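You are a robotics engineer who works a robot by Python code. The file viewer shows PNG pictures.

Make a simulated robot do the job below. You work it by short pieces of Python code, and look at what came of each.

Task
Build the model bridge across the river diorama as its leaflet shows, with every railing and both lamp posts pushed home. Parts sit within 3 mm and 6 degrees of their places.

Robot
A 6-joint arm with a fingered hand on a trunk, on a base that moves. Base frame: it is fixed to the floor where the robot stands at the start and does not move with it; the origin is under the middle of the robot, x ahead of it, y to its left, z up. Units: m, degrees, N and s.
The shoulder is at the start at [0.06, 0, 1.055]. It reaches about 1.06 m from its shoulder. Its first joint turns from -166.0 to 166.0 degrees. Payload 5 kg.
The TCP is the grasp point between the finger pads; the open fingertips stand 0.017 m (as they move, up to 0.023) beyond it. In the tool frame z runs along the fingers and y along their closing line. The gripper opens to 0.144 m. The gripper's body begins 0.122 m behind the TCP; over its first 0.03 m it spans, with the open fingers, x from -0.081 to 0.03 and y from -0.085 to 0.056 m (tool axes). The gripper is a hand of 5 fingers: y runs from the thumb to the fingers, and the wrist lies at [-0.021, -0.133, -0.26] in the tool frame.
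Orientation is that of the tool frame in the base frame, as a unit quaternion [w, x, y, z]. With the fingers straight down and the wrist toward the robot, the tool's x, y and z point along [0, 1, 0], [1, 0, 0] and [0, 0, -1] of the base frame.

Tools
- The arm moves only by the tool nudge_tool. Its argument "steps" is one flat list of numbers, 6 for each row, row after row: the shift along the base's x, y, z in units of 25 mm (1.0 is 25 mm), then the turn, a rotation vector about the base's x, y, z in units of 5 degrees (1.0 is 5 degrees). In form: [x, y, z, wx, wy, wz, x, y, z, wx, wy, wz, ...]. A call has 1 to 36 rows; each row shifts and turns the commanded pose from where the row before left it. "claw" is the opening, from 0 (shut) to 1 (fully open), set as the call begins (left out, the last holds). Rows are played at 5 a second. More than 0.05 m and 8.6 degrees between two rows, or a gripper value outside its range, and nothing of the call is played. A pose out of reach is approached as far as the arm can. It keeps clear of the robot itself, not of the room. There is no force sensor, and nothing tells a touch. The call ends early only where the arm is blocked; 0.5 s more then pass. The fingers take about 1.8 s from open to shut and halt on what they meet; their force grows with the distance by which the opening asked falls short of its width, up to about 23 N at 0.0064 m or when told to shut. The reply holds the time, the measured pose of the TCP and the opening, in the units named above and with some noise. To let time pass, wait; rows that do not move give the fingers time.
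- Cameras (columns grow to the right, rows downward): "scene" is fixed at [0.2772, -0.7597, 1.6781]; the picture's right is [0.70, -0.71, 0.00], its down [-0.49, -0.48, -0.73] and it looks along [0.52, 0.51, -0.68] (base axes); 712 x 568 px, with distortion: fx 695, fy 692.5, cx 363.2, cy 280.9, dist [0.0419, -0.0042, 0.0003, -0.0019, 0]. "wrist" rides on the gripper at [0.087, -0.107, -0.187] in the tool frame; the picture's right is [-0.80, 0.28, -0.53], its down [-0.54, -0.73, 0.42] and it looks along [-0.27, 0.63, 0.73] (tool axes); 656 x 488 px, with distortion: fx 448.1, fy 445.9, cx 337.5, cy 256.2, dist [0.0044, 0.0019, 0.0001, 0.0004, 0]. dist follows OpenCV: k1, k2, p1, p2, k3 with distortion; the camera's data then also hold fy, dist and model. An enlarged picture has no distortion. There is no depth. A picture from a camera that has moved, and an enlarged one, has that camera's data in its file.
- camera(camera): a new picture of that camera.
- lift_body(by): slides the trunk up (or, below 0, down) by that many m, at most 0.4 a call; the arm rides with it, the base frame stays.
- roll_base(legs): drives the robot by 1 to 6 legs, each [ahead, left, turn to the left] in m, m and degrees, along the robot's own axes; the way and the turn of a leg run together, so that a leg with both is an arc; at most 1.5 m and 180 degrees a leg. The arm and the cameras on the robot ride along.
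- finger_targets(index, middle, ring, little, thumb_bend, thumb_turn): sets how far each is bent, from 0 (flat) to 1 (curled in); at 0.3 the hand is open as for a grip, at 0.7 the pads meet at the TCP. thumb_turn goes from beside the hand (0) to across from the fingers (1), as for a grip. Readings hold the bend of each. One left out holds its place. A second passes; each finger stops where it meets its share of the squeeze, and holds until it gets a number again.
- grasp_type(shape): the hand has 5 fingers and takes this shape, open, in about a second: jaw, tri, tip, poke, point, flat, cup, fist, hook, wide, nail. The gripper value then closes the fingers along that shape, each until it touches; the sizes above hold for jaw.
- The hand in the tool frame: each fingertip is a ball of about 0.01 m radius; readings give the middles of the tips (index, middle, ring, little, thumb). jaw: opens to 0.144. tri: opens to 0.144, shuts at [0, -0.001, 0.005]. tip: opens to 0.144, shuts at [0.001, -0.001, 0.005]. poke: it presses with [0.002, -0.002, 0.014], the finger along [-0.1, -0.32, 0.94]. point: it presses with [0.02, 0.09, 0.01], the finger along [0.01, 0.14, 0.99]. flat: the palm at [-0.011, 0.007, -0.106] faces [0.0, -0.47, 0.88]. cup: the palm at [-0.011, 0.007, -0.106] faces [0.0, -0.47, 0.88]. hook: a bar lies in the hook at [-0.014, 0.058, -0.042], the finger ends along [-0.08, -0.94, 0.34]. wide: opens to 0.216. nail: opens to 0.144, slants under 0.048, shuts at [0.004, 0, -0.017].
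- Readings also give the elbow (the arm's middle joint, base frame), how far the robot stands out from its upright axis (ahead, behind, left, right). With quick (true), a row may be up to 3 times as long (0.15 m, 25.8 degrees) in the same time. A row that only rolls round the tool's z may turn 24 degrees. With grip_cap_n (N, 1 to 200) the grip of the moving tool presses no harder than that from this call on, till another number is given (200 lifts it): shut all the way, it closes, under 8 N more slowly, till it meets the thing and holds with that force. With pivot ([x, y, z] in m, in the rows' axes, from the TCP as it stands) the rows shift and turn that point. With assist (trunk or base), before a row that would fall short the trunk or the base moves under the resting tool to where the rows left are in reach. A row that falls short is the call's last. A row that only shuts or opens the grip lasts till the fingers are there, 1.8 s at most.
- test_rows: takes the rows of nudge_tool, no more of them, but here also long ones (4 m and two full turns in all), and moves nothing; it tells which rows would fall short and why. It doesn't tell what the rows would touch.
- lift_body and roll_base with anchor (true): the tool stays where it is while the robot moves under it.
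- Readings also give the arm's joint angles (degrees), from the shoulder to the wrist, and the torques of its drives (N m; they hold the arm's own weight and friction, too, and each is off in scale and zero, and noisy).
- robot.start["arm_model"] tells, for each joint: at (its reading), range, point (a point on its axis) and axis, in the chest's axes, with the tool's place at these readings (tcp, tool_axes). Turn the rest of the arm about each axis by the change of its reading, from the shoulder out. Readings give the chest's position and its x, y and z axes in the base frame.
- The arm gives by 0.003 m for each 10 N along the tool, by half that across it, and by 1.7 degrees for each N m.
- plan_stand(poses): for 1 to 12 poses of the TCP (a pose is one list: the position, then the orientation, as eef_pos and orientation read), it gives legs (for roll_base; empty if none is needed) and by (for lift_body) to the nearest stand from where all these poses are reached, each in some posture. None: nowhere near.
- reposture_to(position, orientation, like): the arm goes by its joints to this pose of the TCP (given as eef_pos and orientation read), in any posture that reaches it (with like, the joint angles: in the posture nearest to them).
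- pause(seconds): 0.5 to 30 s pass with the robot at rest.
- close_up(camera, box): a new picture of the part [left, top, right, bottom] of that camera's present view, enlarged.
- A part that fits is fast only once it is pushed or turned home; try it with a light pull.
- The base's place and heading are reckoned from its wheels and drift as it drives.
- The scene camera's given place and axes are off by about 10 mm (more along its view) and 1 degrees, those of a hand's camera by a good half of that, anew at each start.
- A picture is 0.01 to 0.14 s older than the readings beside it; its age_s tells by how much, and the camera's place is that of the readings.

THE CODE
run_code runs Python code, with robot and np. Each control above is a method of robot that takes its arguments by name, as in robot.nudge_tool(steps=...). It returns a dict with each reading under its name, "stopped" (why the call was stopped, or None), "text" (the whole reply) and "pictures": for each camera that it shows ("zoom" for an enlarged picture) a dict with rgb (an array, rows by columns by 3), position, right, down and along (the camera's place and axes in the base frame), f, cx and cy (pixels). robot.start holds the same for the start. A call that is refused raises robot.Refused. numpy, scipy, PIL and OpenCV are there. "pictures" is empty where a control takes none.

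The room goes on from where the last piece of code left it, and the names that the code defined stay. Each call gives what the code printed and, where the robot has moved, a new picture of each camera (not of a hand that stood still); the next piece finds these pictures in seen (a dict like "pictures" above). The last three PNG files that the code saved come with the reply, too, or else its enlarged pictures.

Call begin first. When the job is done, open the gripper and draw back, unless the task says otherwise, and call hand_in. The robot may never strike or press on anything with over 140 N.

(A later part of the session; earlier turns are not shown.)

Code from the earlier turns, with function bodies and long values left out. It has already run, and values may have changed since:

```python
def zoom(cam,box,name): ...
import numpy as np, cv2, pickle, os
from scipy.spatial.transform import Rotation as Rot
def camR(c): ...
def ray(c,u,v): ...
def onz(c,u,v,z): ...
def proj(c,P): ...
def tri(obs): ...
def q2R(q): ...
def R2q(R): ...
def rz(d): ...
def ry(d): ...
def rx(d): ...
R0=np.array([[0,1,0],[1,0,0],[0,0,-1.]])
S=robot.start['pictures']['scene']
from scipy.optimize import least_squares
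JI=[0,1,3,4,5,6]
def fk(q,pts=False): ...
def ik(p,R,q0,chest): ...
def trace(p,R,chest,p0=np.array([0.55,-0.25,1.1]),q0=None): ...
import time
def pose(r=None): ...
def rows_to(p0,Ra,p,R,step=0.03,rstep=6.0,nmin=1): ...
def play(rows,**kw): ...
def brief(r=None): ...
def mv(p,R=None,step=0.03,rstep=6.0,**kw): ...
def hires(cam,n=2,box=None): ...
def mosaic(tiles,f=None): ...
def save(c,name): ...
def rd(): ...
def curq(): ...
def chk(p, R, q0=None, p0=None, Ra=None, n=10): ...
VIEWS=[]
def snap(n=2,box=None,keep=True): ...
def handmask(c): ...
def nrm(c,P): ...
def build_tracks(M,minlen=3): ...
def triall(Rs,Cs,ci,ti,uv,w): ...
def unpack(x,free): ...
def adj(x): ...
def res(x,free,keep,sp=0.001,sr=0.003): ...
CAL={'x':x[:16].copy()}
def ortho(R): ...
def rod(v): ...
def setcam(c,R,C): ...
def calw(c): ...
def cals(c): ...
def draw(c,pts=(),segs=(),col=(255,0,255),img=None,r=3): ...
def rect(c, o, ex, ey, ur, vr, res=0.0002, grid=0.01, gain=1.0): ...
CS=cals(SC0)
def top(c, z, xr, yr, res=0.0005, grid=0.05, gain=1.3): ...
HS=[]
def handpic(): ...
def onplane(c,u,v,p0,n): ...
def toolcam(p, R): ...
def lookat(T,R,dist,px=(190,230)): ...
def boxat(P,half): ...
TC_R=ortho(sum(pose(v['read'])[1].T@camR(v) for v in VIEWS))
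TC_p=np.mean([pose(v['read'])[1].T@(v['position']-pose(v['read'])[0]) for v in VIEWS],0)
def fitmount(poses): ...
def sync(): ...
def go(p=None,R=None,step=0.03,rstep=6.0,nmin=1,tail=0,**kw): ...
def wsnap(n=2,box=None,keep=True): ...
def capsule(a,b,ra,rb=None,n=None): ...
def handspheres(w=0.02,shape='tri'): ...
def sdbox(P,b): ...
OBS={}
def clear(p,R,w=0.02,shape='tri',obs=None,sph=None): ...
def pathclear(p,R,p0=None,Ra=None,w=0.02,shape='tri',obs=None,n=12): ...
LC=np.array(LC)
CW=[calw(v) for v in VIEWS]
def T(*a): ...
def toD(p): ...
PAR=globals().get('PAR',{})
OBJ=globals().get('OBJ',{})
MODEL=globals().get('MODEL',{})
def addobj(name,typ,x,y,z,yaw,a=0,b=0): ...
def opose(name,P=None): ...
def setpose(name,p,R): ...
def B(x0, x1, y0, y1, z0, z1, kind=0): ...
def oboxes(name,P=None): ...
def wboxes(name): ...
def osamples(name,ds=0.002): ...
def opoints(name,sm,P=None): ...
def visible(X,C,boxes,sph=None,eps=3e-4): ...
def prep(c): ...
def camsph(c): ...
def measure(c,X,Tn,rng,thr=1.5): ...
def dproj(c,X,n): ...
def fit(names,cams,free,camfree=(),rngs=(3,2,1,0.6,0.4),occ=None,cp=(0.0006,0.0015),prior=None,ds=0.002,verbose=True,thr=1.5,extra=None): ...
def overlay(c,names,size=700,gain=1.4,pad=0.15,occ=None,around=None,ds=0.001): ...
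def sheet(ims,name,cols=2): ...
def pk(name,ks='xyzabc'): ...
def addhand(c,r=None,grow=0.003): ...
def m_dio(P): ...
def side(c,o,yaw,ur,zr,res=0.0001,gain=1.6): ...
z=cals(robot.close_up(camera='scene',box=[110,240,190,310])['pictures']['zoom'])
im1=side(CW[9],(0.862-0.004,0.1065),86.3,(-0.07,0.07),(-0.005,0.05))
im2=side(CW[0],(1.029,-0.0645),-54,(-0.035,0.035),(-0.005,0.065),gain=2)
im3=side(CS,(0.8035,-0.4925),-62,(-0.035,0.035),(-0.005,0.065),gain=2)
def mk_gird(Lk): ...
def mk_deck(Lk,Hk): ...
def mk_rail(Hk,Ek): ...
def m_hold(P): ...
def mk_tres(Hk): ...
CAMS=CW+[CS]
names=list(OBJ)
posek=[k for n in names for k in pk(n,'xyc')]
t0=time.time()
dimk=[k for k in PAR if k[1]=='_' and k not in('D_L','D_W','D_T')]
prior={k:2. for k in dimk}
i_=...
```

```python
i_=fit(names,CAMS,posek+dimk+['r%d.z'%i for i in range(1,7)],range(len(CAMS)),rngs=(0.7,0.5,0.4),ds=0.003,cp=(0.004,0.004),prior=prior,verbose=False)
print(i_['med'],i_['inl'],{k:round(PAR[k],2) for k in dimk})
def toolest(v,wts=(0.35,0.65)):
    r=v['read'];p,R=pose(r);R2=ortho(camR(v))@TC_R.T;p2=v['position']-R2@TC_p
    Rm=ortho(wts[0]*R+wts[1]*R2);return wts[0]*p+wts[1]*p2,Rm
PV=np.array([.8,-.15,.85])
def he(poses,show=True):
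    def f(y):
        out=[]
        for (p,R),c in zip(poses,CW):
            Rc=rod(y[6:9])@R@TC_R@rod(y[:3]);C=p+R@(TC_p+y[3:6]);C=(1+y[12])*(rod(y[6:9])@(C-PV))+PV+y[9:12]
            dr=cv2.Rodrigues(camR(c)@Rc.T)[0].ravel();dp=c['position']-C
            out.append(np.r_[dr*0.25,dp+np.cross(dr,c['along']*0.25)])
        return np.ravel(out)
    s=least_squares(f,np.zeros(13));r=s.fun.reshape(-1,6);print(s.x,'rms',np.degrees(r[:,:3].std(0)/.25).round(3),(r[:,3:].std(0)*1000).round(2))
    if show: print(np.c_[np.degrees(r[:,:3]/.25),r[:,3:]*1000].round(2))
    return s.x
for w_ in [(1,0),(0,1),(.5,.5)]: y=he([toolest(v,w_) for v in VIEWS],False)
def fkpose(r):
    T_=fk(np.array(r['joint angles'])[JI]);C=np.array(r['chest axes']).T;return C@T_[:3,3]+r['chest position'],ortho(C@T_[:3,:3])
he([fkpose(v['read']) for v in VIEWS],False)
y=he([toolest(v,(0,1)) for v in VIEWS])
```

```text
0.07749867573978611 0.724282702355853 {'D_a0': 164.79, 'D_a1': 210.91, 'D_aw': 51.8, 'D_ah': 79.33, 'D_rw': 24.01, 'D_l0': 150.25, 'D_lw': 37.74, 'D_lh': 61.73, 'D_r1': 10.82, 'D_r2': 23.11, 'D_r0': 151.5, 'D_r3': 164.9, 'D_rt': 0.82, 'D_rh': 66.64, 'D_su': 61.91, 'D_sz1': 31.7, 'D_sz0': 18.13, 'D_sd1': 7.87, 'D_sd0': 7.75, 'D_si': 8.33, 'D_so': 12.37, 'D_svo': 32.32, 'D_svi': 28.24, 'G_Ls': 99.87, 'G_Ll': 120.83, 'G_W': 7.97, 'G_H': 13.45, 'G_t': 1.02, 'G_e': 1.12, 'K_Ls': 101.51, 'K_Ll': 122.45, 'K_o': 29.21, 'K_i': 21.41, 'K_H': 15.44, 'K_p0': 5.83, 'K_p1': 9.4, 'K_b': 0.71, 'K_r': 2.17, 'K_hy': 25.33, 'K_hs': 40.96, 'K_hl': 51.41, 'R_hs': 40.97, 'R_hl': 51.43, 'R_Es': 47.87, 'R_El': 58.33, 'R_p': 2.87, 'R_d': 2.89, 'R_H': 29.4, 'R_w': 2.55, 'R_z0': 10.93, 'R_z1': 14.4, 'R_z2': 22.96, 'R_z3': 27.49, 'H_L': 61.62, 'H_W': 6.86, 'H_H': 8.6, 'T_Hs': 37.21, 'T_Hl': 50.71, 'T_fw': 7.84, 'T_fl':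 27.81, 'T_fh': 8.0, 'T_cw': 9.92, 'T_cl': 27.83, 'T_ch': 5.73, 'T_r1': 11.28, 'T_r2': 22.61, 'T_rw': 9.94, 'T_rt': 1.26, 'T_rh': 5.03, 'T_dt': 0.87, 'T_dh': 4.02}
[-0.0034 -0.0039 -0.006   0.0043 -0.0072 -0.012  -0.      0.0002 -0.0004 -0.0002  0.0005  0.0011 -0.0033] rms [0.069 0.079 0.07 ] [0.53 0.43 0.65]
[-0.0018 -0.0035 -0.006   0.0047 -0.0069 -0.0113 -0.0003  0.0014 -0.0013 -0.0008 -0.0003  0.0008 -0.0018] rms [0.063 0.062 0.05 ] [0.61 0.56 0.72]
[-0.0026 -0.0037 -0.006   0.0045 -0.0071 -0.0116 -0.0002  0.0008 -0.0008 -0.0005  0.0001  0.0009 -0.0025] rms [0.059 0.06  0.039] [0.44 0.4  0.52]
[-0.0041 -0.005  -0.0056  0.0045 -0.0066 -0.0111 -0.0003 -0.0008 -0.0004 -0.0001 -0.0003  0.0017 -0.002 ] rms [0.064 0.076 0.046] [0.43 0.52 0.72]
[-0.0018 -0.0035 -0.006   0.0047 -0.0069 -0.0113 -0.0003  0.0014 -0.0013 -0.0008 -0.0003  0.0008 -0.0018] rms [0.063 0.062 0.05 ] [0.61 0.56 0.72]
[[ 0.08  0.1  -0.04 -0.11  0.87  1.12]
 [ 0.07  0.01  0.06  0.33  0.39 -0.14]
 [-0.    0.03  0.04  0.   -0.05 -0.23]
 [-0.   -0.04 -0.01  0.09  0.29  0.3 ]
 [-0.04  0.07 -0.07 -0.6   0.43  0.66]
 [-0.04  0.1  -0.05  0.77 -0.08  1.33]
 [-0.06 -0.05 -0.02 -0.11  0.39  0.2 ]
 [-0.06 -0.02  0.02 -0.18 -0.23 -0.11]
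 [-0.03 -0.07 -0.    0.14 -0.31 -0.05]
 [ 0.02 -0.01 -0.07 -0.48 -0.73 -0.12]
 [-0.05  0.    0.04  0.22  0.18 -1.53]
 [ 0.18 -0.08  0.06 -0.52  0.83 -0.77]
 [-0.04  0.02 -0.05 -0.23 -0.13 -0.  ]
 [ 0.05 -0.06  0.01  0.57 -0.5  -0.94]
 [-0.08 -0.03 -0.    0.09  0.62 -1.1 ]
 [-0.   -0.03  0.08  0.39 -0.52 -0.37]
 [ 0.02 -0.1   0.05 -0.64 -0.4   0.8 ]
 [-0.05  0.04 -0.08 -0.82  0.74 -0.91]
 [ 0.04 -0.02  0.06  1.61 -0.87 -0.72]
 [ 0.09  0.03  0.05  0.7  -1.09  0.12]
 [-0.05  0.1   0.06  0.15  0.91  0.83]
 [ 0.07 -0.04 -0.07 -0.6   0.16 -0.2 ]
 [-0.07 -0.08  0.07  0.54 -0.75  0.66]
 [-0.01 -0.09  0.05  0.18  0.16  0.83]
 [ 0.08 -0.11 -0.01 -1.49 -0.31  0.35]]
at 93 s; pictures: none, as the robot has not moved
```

```python
y=he([toolest(v,(.5,.5)) for v in VIEWS],False)
sc=1/(1+y[12]);Rg=rod([0,0,y[8]]).T
def G(p): return PV+sc*Rg@(np.array(p)-PV-y[9:12])
for n in OBJ:
    p,R=opose(n);setpose(n,G(p),Rg@R)
for k in PAR:
    if k[1]=='_': PAR[k]*=sc
for c in CAMS: c.update(setcam({},Rg@camR(c),G(c['position'])));c.pop('_c0',None)
HE_R=TC_R@rod(y[:3]);HE_p=TC_p+y[3:6];SC_R=camR(CS);SC_p=CS['position'].copy();ZT=PAR['dio.z']/1000
lib10=r'''
def intr(c):
    x=CAL['x'];d=dict(c);k=1+x[12];d['f']=c['f']/k;d['cx']=c['cx']-x[13]*d['f'];d['cy']=c['cy']-x[14]*d['f']
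    if 'fy' in c: d['fy']=c['fy']/k
    return d
def toolcam(p,R):
    c=intr(robot.start['pictures']['wrist']);c['rgb']=None;return setcam(c,R@HE_R,np.array(p)+R@HE_p)
def cals(c):
    d=setcam(c,SC_R,SC_p);d['f']=c['f']/(1+CAL['x'][15])
    if 'fy' in c: d['fy']=c['fy']/(1+CAL['x'][15])
    return d
def camtool(c):
    R=camR(c)@HE_R.T;return c['position']-R@HE_p,R
'''
open('lib10.py','w').write(lib10); exec(lib10)
print(ZT,{k:round(v,2) for k,v in PAR.items() if k.startswith('dio')})
def T(*a): return tri([((CS,2*u,2*v) if k=='s' else (CW[k],u/.7,v/.7)) for k,u,v in a])
print('rim inner top corner',T((21,786,253),('s',599,124)),'inner floor corner',onz(CW[21],760/.7,294/.7,ZT))
print('left rim floor',[onz(CW[k],u/.7,v/.7,ZT) for k,u,v in [(21,0,553),(21,600,343),(22,0,482),(22,640,42)]])
print('back rim floor',[onz(CW[k],u/.7,v/.7,ZT) for k,u,v in [(18,420,322),(18,1150,462),(19,400,333),(19,1200,68)]])
print('cabinet corner',T((21,733,122),('s',586,101)))
print('doorframe',onz(CW[10],215,403,0),onz(CW[10],197,392,0),onz(cals(S),82,153,0),onz(cals(S),130,218,0))
ims=[]
for z,w in [HS[2],HS[6],HS[8]]:
    z=cals(z);z['f']=z['f']*(1+CAL['x'][15]);r=z['read'];p,R=pose(r);im=z['rgb'].copy()
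    for s in handspheres(r['grip_width'],r['shape']):
        P=p+R@s[:3];im=draw(z,[P],img=im,r=s[3]*z['f']/np.linalg.norm(P-z['position']),col=(0,255,255))
    ims.append(cv2.addWeighted(im,.5,z['rgb'],.5,0))
    c=toolcam(p,R);c['rgb']=w['rgb'];im=c['rgb'].copy()
    for s in handspheres(r['grip_width'],r['shape'])[:-12]:
        P=p+R@s[:3];im=draw(c,[P],img=im,r=s[3]*c['f']/np.linalg.norm(P-c['position']),col=(0,255,255))
    ims.append(cv2.resize(cv2.addWeighted(im,.5,c['rgb'],.5,0),(712,571)))
sheet(ims,'a.png')
```

```text
[-0.0026 -0.0037 -0.006   0.0045 -0.0071 -0.0116 -0.0002  0.0008 -0.0008 -0.0005  0.0001  0.0009 -0.0025] rms [0.059 0.06  0.039] [0.44 0.4  0.52]
0.8099676682448416 {'dio.x': 692.67, 'dio.y': -320.17, 'dio.z': 809.97, 'dio.a': 0.0, 'dio.b': 0.0, 'dio.c': 77.59}
rim inner top corner (array([1.1539, 0.1733, 0.824 ]), [0.0013, 0.0013]) inner floor corner [1.1478 0.1696 0.81  ]
left rim floor [array([0.9252, 0.189 , 0.81  ]), array([1.0859, 0.1767, 0.81  ]), array([0.7389, 0.2046, 0.81  ]), array([0.9335, 0.1859, 0.81  ])]
back rim floor [array([1.1335, 0.0042, 0.81  ]), array([ 1.108 , -0.2914,  0.81  ]), array([ 1.1298, -0.0332,  0.81  ]), array([ 1.0898, -0.4814,  0.81  ])]
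cabinet corner (array([1.1952, 0.2347, 0.8013]), [0.0009, 0.0009])
doorframe [1.2284 0.4945 0.    ] [1.2232 0.5214 0.    ] [1.323  1.8228 0.    ] [1.2142 1.3009 0.    ]
at 93 s; pictures: a.png
```

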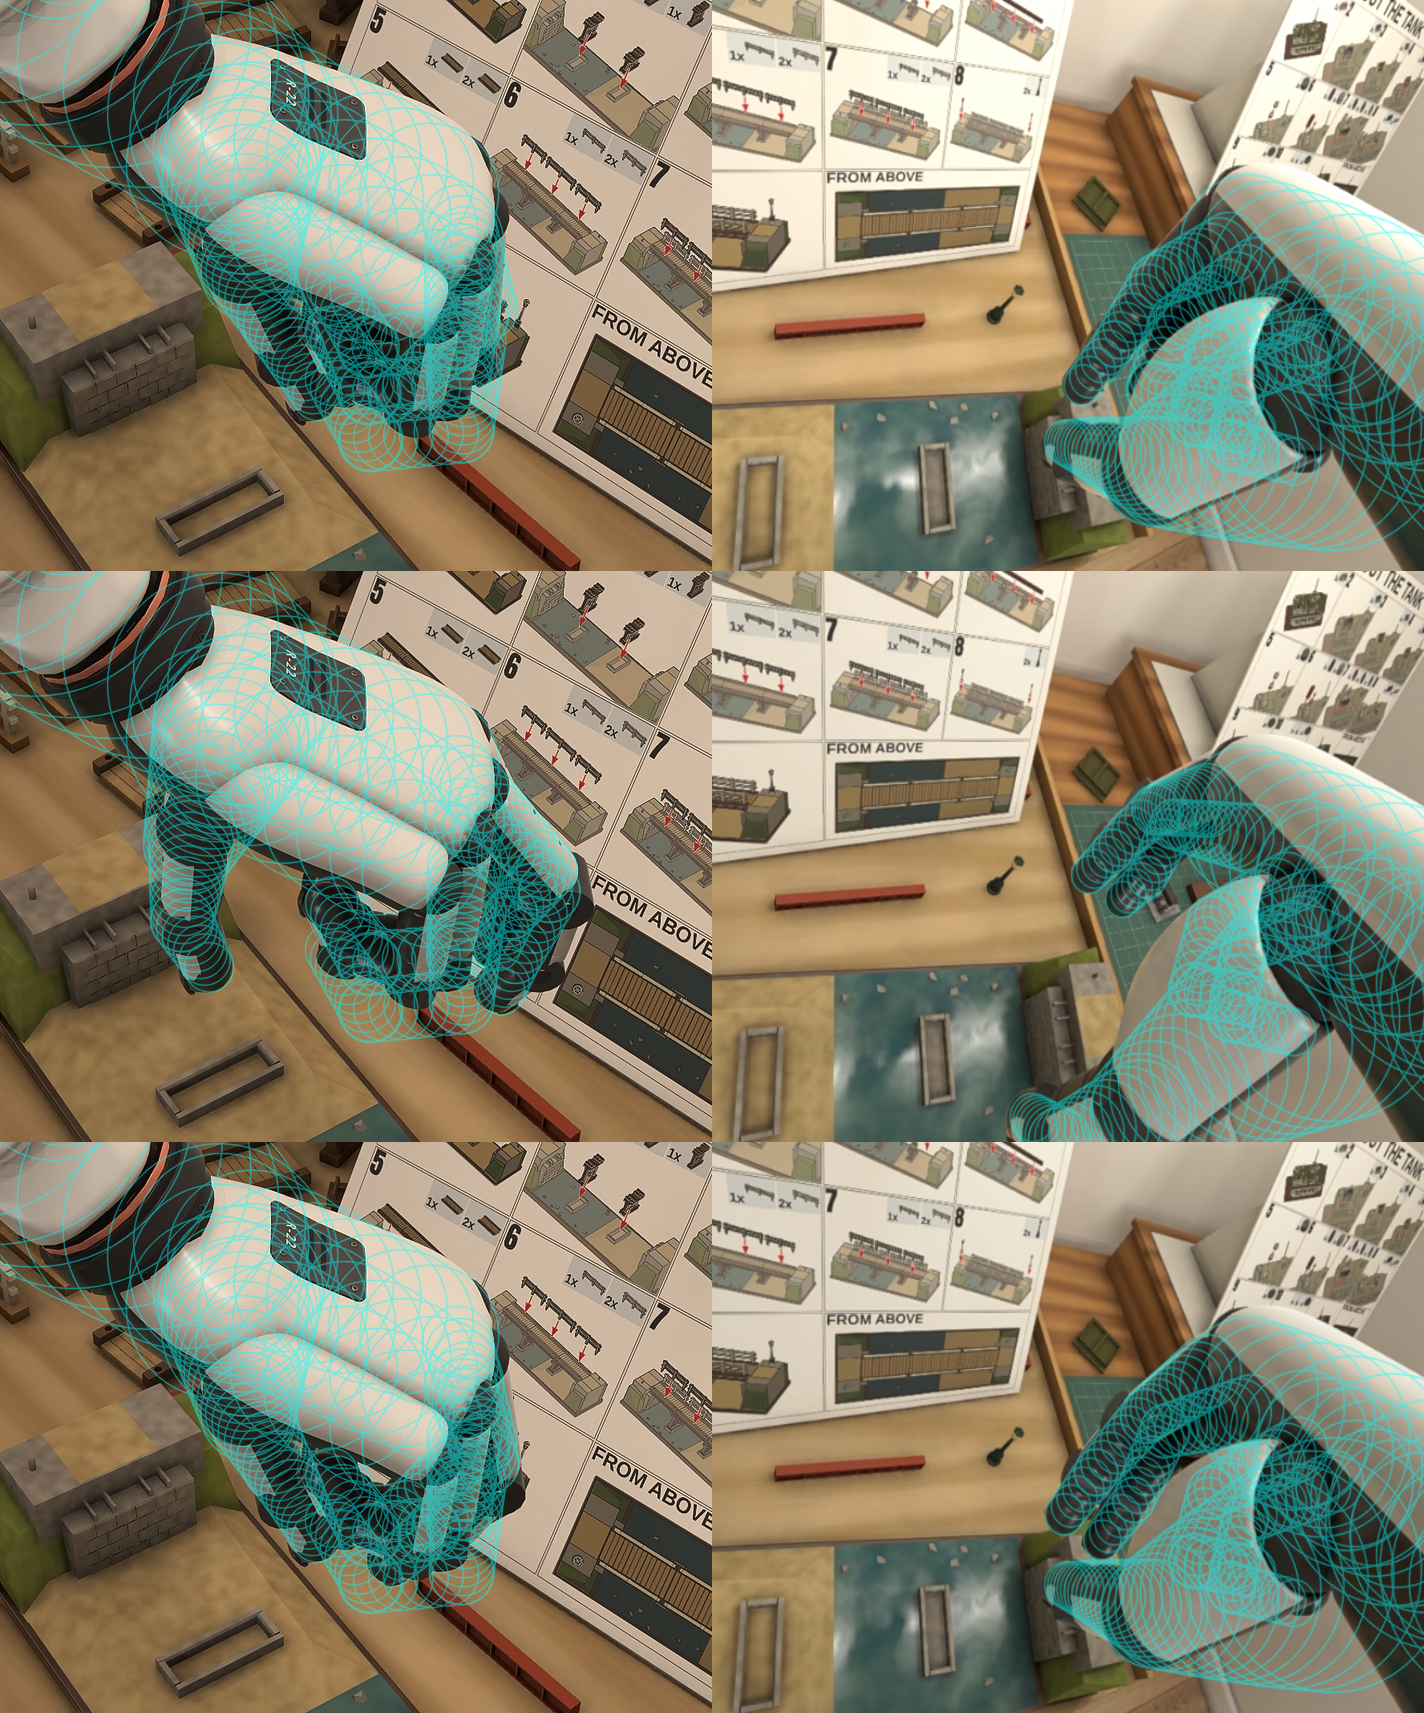

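```python
def ontool(c,u,v,x):
    cc=setcam(c,HE_R,HE_p);return (onplane(cc,u,v,np.array([x,0,0]),np.array([1.,0,0]))*1000).round(1)
c=CW[12];print(VIEWS[12]['read']['fingertips'])
print('PIP',ontool(c,1166/.7,502/.7,0.024),'DIP',ontool(c,1047/.7,650/.7,0.023),'thumbIP',ontool(c,1028/.7,970/.7,0.012),'thumbMP',ontool(c,1172/.7,990/.7,0.014))
ims=[]
for k in (0,1,2,6,7,8):
    w=HS[k][1];print(k,w['read']['shape'],w['read']['grip_width'])
    im=cv2.resize(w['rgb'][130:488,270:520],None,fx=2.4,fy=2.4,interpolation=cv2.INTER_CUBIC);ims.append((255*(im/255.)**0.6).astype(np.uint8))
sheet(ims,'a.png',3)
```

```text
[[0.0121, 0.016, 0.0056], [-0.0121, 0.0165, 0.006], [-0.0348, -0.0103, -0.0775], [-0.0515, -0.0118, -0.0872], [-0.0006, -0.0175, 0.0039]]
PIP [ 24.   46.1 -41. ] DIP [ 23.  29. -11.] thumbIP [ 12.  -31.  -23.3] thumbMP [ 14.  -44.9 -67.2]
0 tip 0.1023
1 tip 0.0412
2 tip 0.0108
6 tri 0.1023
7 tri 0.0436
8 tri 0.0112
at 93 s; pictures: a.png
```

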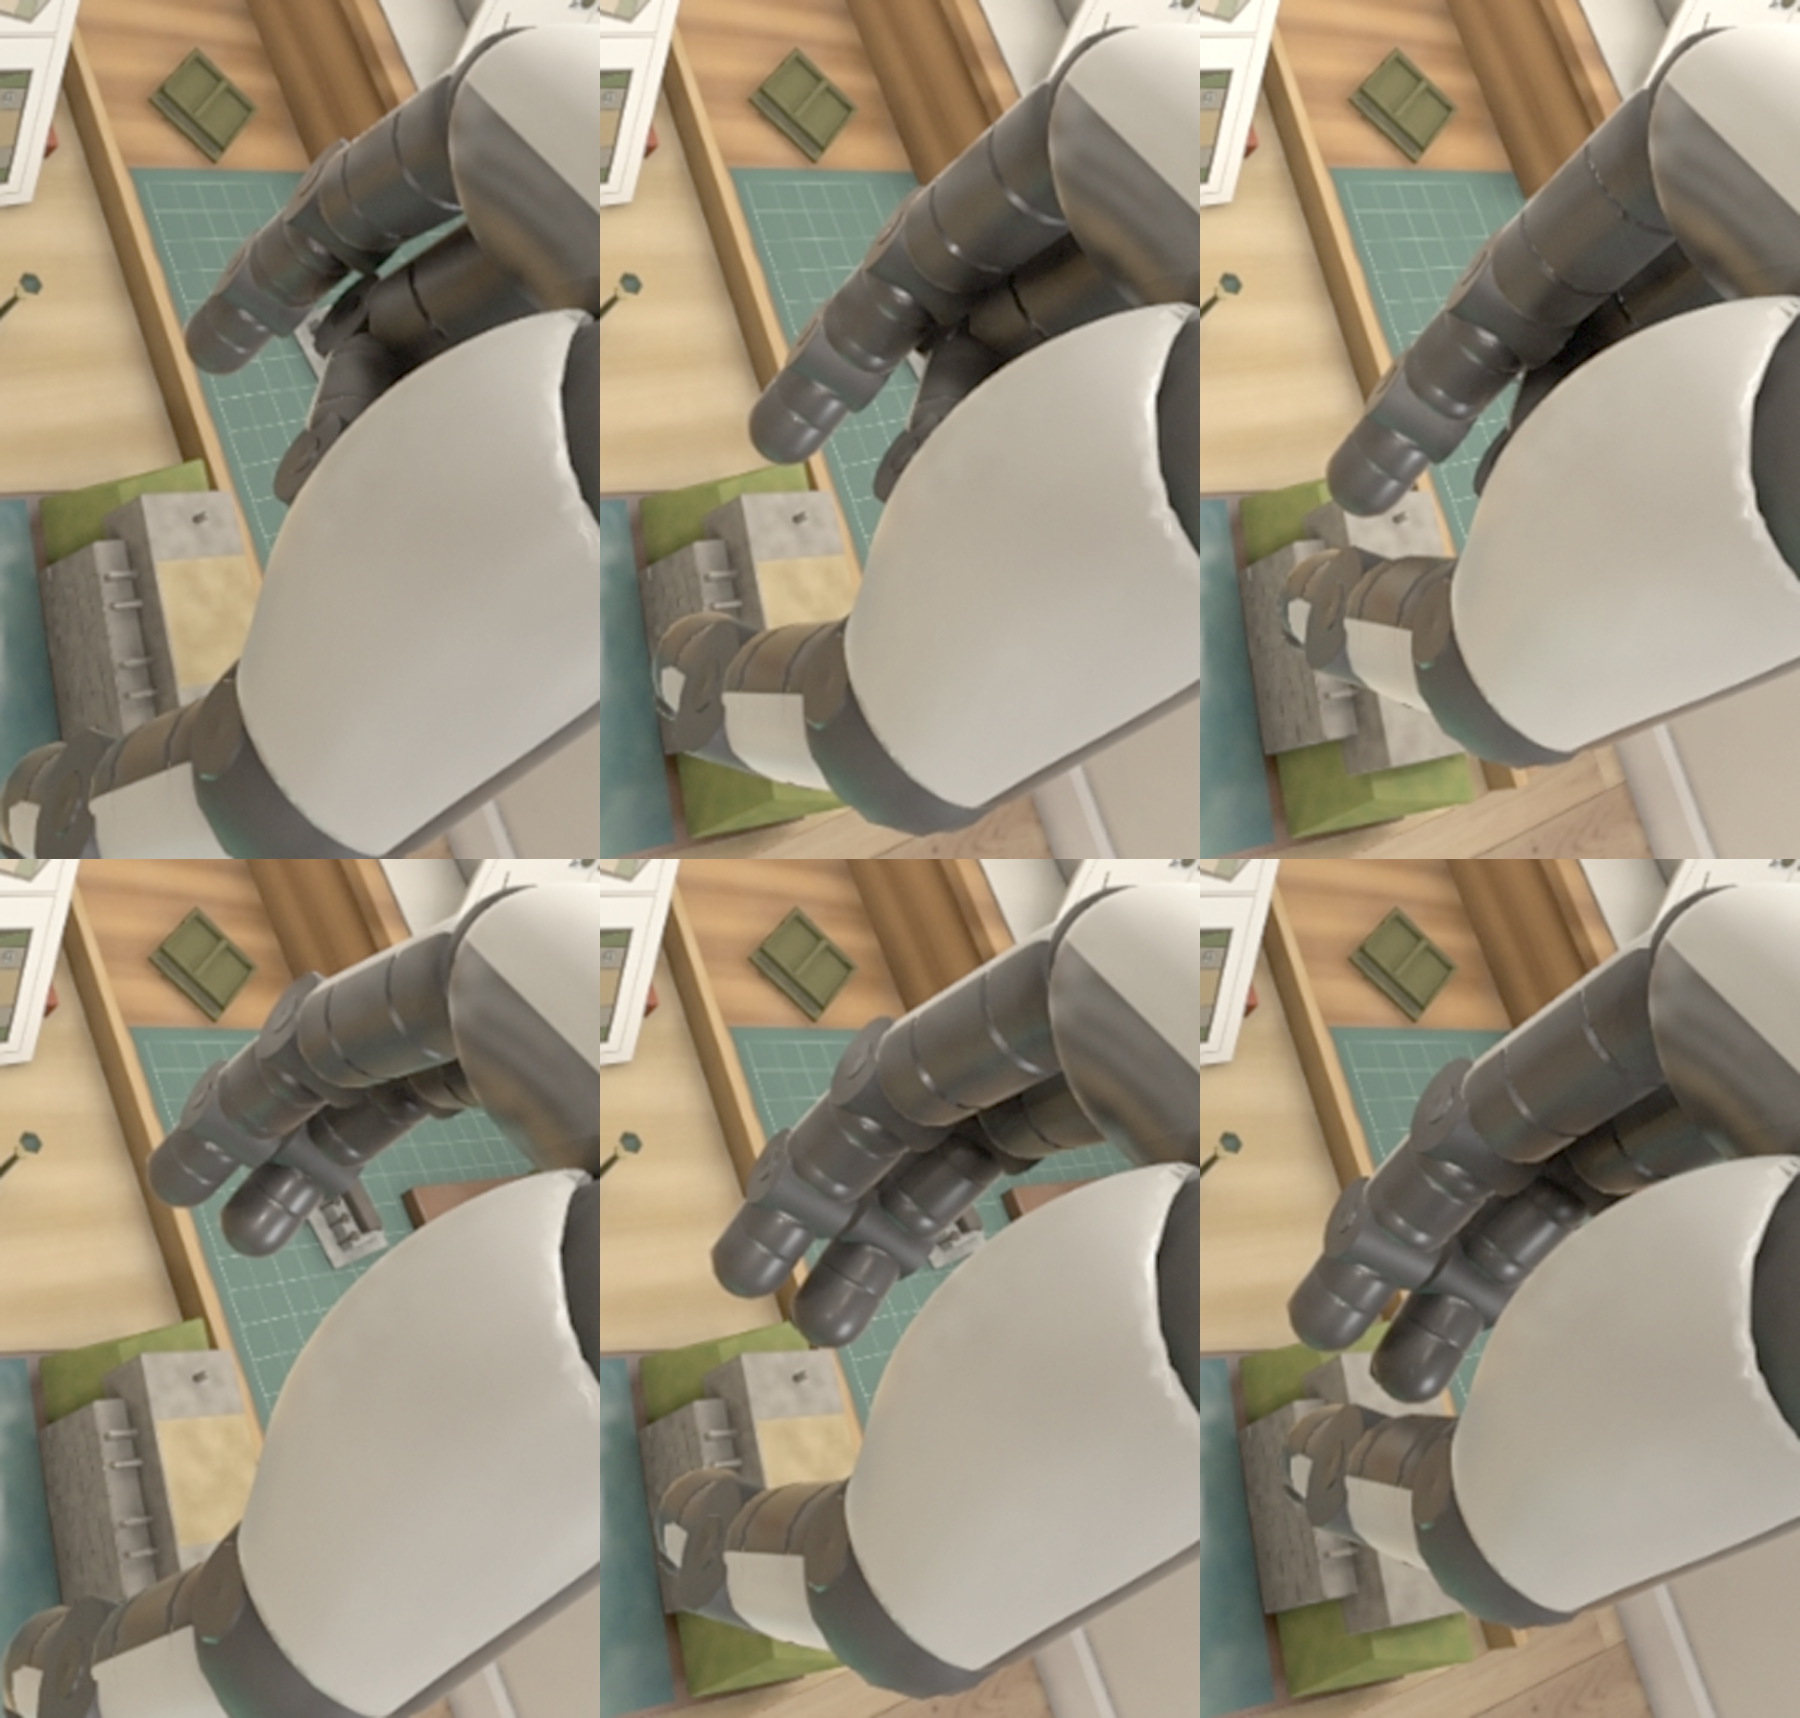

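```python
lib11=r'''
def handspheres(w=0.02,shape='tri'):
    h=w/2+0.0105;s=[];f=np.clip((h-0.016)/0.065,0,1)
    for x in ([0.012,-0.013] if shape=='tri' else [0.0]):
        tip=np.array([h,0.0055]);dip=tip+(np.array([0.013-0.004*f,-0.0166-0.002*f]) if shape=='tri' else np.array([0.011-0.011*f,-0.018-0.003*f]));m=np.array([0.040,-0.095])
        d=dip-m;L=min(np.linalg.norm(d),0.0884);e=d/np.linalg.norm(d);a=(0.054**2-0.0345**2+L*L)/(2*L);pip=m+e*a+np.array([e[1],-e[0]])*np.sqrt(max(0.054**2-a*a,0))
        xm=0.011 if x>=0 else -0.014
        s+=capsule([x,*tip],[x+(xm-x)*.2,*dip],0.010,0.0115)+capsule([x+(xm-x)*.2,*dip],[(x+xm)/2,*pip],0.0115,0.0135)+capsule([(x+xm)/2,*pip],[xm,*m],0.0135,0.016)
    for x,dz in ([(-0.038,-0.002),(-0.063,-0.012)] if shape=='tri' else [(-0.013,0.002),(-0.038,-0.002),(-0.063,-0.012)]):
        s+=capsule([x-0.002,0.040,-0.095+dz*.5],[x,0.030,-0.044+dz],0.015,0.013)+capsule([x,0.030,-0.044+dz],[x*.9,-0.004,-0.05+dz],0.0125)+capsule([x*.9,-0.004,-0.05+dz],[x*.85,-0.01,-0.075+dz],0.012,0.01)
    ip=[0,-h-0.014*(1-f),-0.024-0.002*f];mp=[0,-0.045-0.028*f,-0.067-0.003*f]
    s+=capsule([0,-h,0.004],ip,0.0105,0.013)+capsule(ip,mp,0.013,0.018)+capsule(mp,[0.002,-0.04-0.008*f,-0.10],0.019,0.029)+capsule([0.002,-0.04-0.008*f,-0.10],[0.0,-0.04,-0.135],0.029,0.032)
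    for x in (0.005,-0.025,-0.055): s+=capsule([x,0.028,-0.108],[x*0.6-0.01,-0.05,-0.165],0.027,0.032,8)
    s+=capsule([-0.021,-0.05,-0.17],[-0.021,-0.133,-0.26],0.04,0.058,8)
    s+=capsule([0.087,-0.107,-0.187],[0.03,-0.11,-0.21],0.03,0.03,4)
    return np.array(s)
def addhand(c,r=None,grow=0.002,tool=None):
    r=r or c['read'];p,R=tool or pose(r);s=handspheres(r['grip_width'],'tri' if r['shape'] in('tri','jaw') else 'tip').copy()
    if np.linalg.norm(c['position']-p)<0.3: s=s[:-10]
    s[:,:3]=p+s[:,:3]@R.T;s[:,3]+=grow;c['sph']=s;return c
def world(excl=(),near=None):
    o=dict(OBS)
    for n in OBJ:
        if n in excl: continue
        if near is not None and n not in('dio','tray') and np.linalg.norm(opose(n)[0]-near)>0.3: continue
        o[n]=wboxes(n)
    return o
def armsph(q,chest):
    T_,P=fk(q,True);P=P+chest
    return np.array(capsule(P[2],P[3],0.065,0.055,4)+capsule(P[3],P[4],0.055,0.05,8)+capsule(P[4],P[5],0.062,0.055,3))
def gR(ydir,lean=0,pitch=0):
    # ydir: heading (deg) of the closing line, thumb->fingers; lean about the closing line; pitch about tool x
    return rz(ydir)@R0@ry(lean)@rx(pitch)
TIP=np.array([0,-0.0005,0.005])
def gpose(c,R): return np.array(c)-R@TIP
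'''
open('lib11.py','w').write(lib11); exec(lib11)
def m_tray(P):
    t=P['Y_t'];H=P['Y_H'];Lx=P['Y_L'];Wy=P['Y_W']
    return [B(-Lx,t,0,t,-5,H),B(0,t,-Wy,0,-5,H),B(-Lx,t,-Wy-t,-Wy,-5,H),B(-Lx,0,-Wy,0,-5,0,1)]
MODEL['tray']=m_tray;PAR.update(Y_t=8,Y_H=20,Y_L=520,Y_W=790);addobj('tray','tray',1147.3,171.2,ZT*1000,-4.72)
print(onz(CS,2*1372,2*631,0.83))
cams=[CW[k] for k in (9,10,12,13,18,19,20,21,22,23,24)]+[CS]
sheet([overlay(c,['tray'],pad=0.02) for c in (CW[12],CW[21],CW[19],CS)],'a.png')
```

```text
[ 1.091  -0.6122  0.83  ]
at 93 s; pictures: a.png
```

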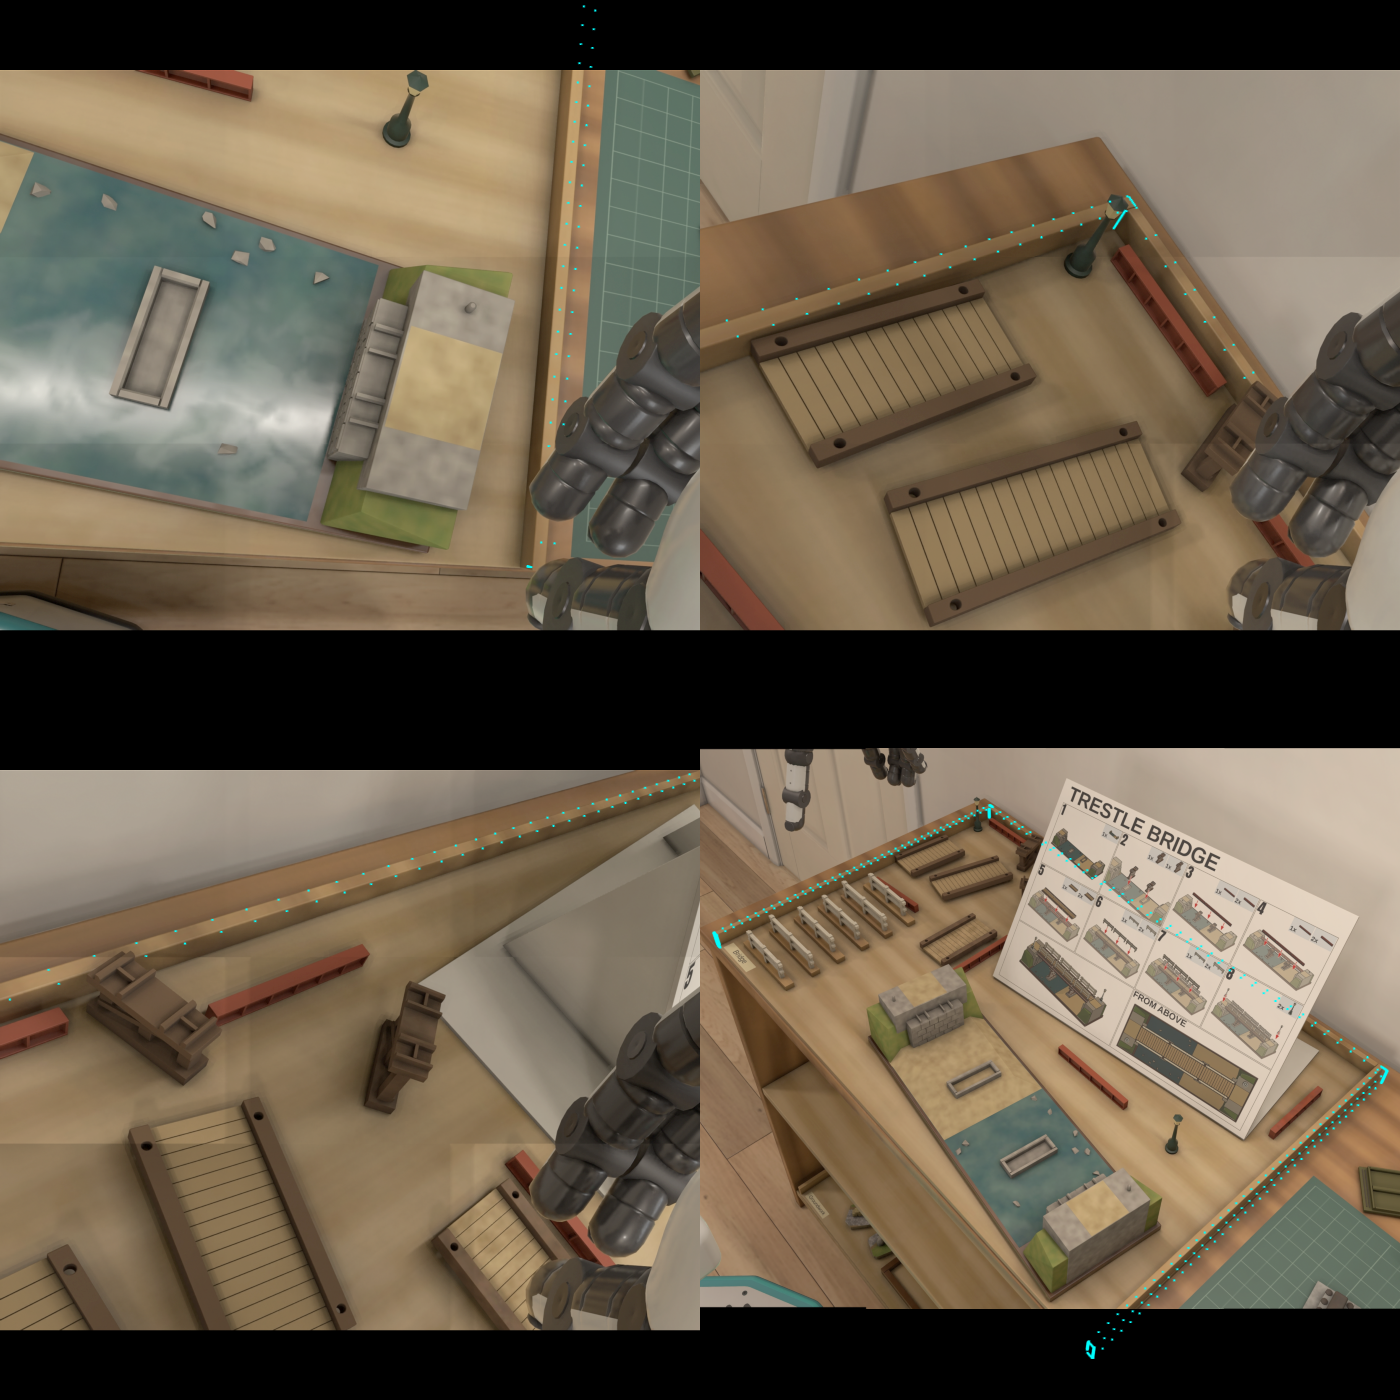

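```python
PAR['Y_W']=780
fit(['tray'],cams,pk('tray','xyc')+['Y_t','Y_H','Y_W'],rngs=(4,3,2,1,0.6),ds=0.01,occ=['tray'])
print(T((21,692,358),('s',574,160)),T((21,765,238),('s',572,100)),T((12,726,115),('s',960,797)),T((12,765,18),('s',973,736)))
def m_lamp(P): return [B(-7.8,7.8,-7.8,7.8,0,3,1),B(-5.7,5.7,-5.7,5.7,3,18,1),B(-2.5,2.5,-2.5,2.5,18,55,1),B(-5.5,5.5,-5.5,5.5,55,68,1)]
MODEL['lamp']=m_lamp
a=onz(CW[21],692/.7,358/.7,ZT+0.002);addobj('l1','lamp',a[0]*1000,a[1]*1000,ZT*1000,0)
a=onz(CW[12],726/.7,116/.7,ZT+0.002);addobj('l2','lamp',a[0]*1000,a[1]*1000,ZT*1000,0)
print(opose('l1')[0],opose('l2')[0])
Xl=[G(p) for p in LC]
print(onz(CW[18],810/.7,545/.7,ZT+0.002),onz(CS,2*1253,2*604,ZT+0.002),T((19,922,320),(18,1011,570)))
# leaflet corners again with the refined cameras
print(tri([(CS,2*605,2*455),(CW[0],234,285)]),tri([(CS,2*1104,2*779),(CW[0],714,583)]),tri([(CS,2*1332,2*337),(CW[11],1692,77)]))
```

```text
n 790 median mm 0.063 inl 0.77 tray.x=1147.41(0.09) tray.y=170.82(0.06) tray.c=-4.69(0.01) Y_t=7.56(0.04) Y_H=21.24(0.09) Y_W=777.18(0.10)
(array([1.1073, 0.159 , 0.8132]), [0.0004, 0.0004]) (array([1.1092, 0.1607, 0.8733]), [0.0007, 0.0007]) (array([ 0.8133, -0.4905,  0.8117]), [0.0001, 0.0001]) (array([ 0.813 , -0.4904,  0.8731]), [0.0002, 0.0002])
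[1.1077 0.1594 0.81  ] [ 0.8129 -0.4905  0.81  ]
[ 1.0582 -0.1196  0.812 ] [ 1.0738 -0.5398  0.812 ] (array([ 1.0508, -0.2023,  0.8137]), [0.0002, 0.0002])
(array([ 0.866 , -0.129 ,  0.8151]), [0.0001, 0.0001]) (array([ 0.8827, -0.5468,  0.8146]), [0.0002, 0.0002]) (array([ 1.0327, -0.541 ,  1.0741]), [0.0003, 0.0003])
at 93 s; pictures: none, as the robot has not moved
```

```python
OBS.pop('slab')
OBS['wall']=[(np.array([1.21+0.1,0.23,1.2]),rz(-4.7),np.array([0.1,2,1]))]
OBS['leaf']=OBS['leaf'][:1]+[(np.array([0.9705,-0.334,0.812]),rz(2.2),np.array([0.097,0.21,0.002])),(np.array([1.02,-0.335,0.90]),rz(2.2),np.array([0.04,0.135,0.09]))]
lib12=r'''
QREF=np.array([0,20,95,0,60,-20.])
def solveq(p,R,chest):
    q=QREF.copy();T_=fk(q);pa=T_[:3,3]+chest;Ra=T_[:3,:3];rv=Rot.from_matrix(R@Ra.T).as_rotvec()
    for s in (0.25,0.5,0.75,1): q,e=ik(pa+(np.array(p)-pa)*s,Rot.from_rotvec(rv*s).as_matrix()@Ra,q,chest)
    return q,e
def evalg(c,R,w,shape,excl=(),chests=(),top=3):
    p=gpose(c,R);o=world(excl,p);cl=clear(p,R,w,shape,o);s=sorted(cl.items(),key=lambda a:a[1])[:top];out=' '.join('%s:%.1f'%(k,v*1000) for k,v in s)
    for ch in chests:
        q,e=solveq(p,R,np.array(ch));a=armsph(q,np.array(ch));ac=min(float((sdbox(a[:,:3],b)-a[:,3]).min()) for k in('leaf','wall') for b in OBS[k])
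        out+=' | %s e%.0f arm%.0f'%(q.round(0).astype(int).tolist(),e*1000,ac*1000)
    return out
'''
open('lib12.py','w').write(lib12); exec(lib12)
CH=[(0.184,-0.122,1.055),(0.24,0.06,1.055)]
for nm,H in (('t2',PAR['T_Hl']),('t1',PAR['T_Hs'])):
    p,R=opose(nm);c=p+[0,0,(H-3)/1000];yw=PAR[nm+'.c']
    for yd,w in ((yw,0.032),(yw-180,0.032),(yw-90,0.068)):
        for lean in (-30,-15,0,15,30):
            print(nm,round(yd),lean,evalg(c,gR(yd,lean),w,'tri',[nm],CH))
```

```text
t2 37 -30 tray:31.4 leaf:37.9 t1:41.1 | [-6, 39, 86, -18, 10, -29] e0 arm57 | [12, 33, 98, 64, 14, -124] e0 arm57
t2 37 -15 leaf:-2.2 tray:34.2 gB:40.5 | [-1, 43, 77, 19, 28, -68] e0 arm18 | [16, 38, 85, 36, 35, -101] e0 arm18
t2 37 0 leaf:-34.1 tray:37.3 gB:37.9 | [3, 50, 63, 22, 49, -75] e0 arm-16 | [19, 47, 69, 26, 58, -95] e0 arm-16
t2 37 15 leaf:-43.4 tray:34.0 gB:35.9 | [7, 62, 45, 21, 71, -76] e0 arm-49 | [22, 60, 48, 19, 81, -92] e0 arm-49
t2 37 30 leaf:-56.1 tray:30.9 gB:33.6 | [11, 82, 12, 17, 96, -72] e8 arm-60 | [25, 82, 12, 11, 109, -88] e10 arm-58
t2 -143 -30 wall:-73.3 leaf:20.5 tray:31.4 | [-2, 78, 12, -73, 163, 63] e146 arm-12 | [9, 76, 16, -85, 164, 48] e112 arm8
t2 -143 -15 wall:-38.7 leaf:24.8 tray:34.2 | [-6, 78, 12, -72, 152, 79] e117 arm23 | [5, 78, 12, -87, 158, 59] e74 arm40
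t2 -143 0 wall:-7.7 leaf:25.8 tray:37.3 | [-10, 78, 12, -76, 144, 91] e90 arm62 | [2, 78, 12, -86, 148, 75] e40 arm67
t2 -143 15 wall:27.2 tray:34.0 leaf:36.7 | [-14, 79, 12, -82, 139, 102] e68 arm102 | [-2, 80, 12, -88, 142, 89] e9 arm70
t2 -143 30 tray:30.9 dC:43.1 leaf:43.9 | [-18, 82, 12, -90, 136, 113] e50 arm140 | [-6, 67, 40, -80, 117, 124] e0 arm98
t2 -53 -30 gB:27.8 tray:31.4 leaf:34.8 | [-16, 80, 12, -82, 113, 21] e42 arm114 | [-4, 64, 43, -76, 95, 30] e0 arm100
t2 -53 -15 leaf:24.2 gB:29.4 tray:34.2 | [-14, 76, 18, -72, 103, 34] e0 arm94 | [-1, 50, 65, -64, 71, 50] e0 arm94
t2 -53 0 leaf:-2.3 gB:31.6 tray:37.3 | [-12, 53, 59, -59, 68, 66] e0 arm71 | [3, 40, 81, -56, 49, 66] e0 arm71
t2 -53 15 leaf:-24.9 tray:34.0 gB:34.3 | [-10, 43, 79, -58, 44, 89] e0 arm61 | [7, 34, 94, -54, 27, 83] e0 arm61
t2 -53 30 leaf:-30.1 tray:30.9 gB:37.2 | [-7, 38, 93, -77, 23, 127] e0 arm60 | [12, 31, 103, 85, -6, -33] e0 arm60
t1 102 -30 leaf:-48.1 gB:12.8 dB:17.2 | [0, 82, 12, 20, 85, -146] e6 arm-53 | [15, 66, 41, 23, 88, -167] e0 arm-52
t1 102 -15 leaf:-8.5 gB:13.0 gA:16.9 | [-1, 80, 12, 13, 92, -138] e53 arm-36 | [12, 80, 12, 5, 108, -155] e26 arm-16
t1 102 0 wall:-26.9 gB:13.1 gA:13.8 | [-1, 80, 12, 7, 98, -132] e102 arm-26 | [11, 79, 12, -3, 114, -149] e72 arm2
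t1 102 15 wall:-91.8 gA:11.3 gB:13.2 | [-2, 80, 12, 2, 105, -127] e151 arm-24 | [10, 79, 12, -10, 121, -145] e120 arm14
t1 102 30 wall:-151.0 gA:9.9 gB:13.2 | [-1, 80, 12, -1, 113, -123] e201 arm-31 | [9, 80, 12, -17, 130, -143] e168 arm20
t1 -78 -30 wall:-73.2 tray:5.6 gB:13.6 | [-19, 80, 12, -77, 116, 43] e163 arm150 | [-8, 81, 12, -82, 120, 31] e93 arm84
t1 -78 -15 wall:-37.2 tray:6.7 gB:13.7 | [-19, 80, 12, -72, 109, 55] e113 arm150 | [-8, 80, 12, -75, 112, 43] e45 arm82
t1 -78 0 wall:7.5 tray:8.3 gB:10.3 | [-19, 80, 12, -68, 101, 66] e64 arm153 | [-7, 72, 27, -67, 96, 62] e0 arm82
t1 -78 15 gB:7.0 tray:10.7 t2:21.7 | [-19, 81, 12, -67, 94, 79] e15 arm149 | [-7, 53, 63, -62, 64, 96] e0 arm133
t1 -78 30 gB:3.9 t2:6.1 tray:13.6 | [-20, 63, 50, -69, 66, 115] e0 arm159 | [-6, 45, 82, -75, 45, 129] e0 arm159
t1 12 -30 tray:-3.4 gA:11.6 dB:12.1 | [-18, 66, 41, -56, 50, 7] e0 arm147 | [-4, 46, 76, -60, 27, 18] e0 arm147
t1 12 -15 tray:-0.5 dB:12.2 gA:13.1 | [-13, 63, 43, -32, 44, -4] e0 arm109 | [1, 47, 72, -16, 26, -18] e0 arm109
t1 12 0 tray:2.6 wall:12.2 dB:12.3 | [-8, 64, 41, -7, 44, -18] e0 arm48 | [7, 50, 66, 14, 36, -44] e0 arm48
t1 12 15 leaf:-12.5 tray:1.3 wall:8.5 | [-3, 67, 37, 13, 50, -32] e0 arm-16 | [12, 56, 57, 26, 50, -56] e0 arm-16
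t1 12 30 leaf:-55.1 tray:-1.3 wall:4.2 | [2, 75, 27, 26, 61, -39] e0 arm-59 | [16, 65, 45, 32, 66, -61] e0 arm-59
at 93 s; pictures: none, as the robot has not moved
```

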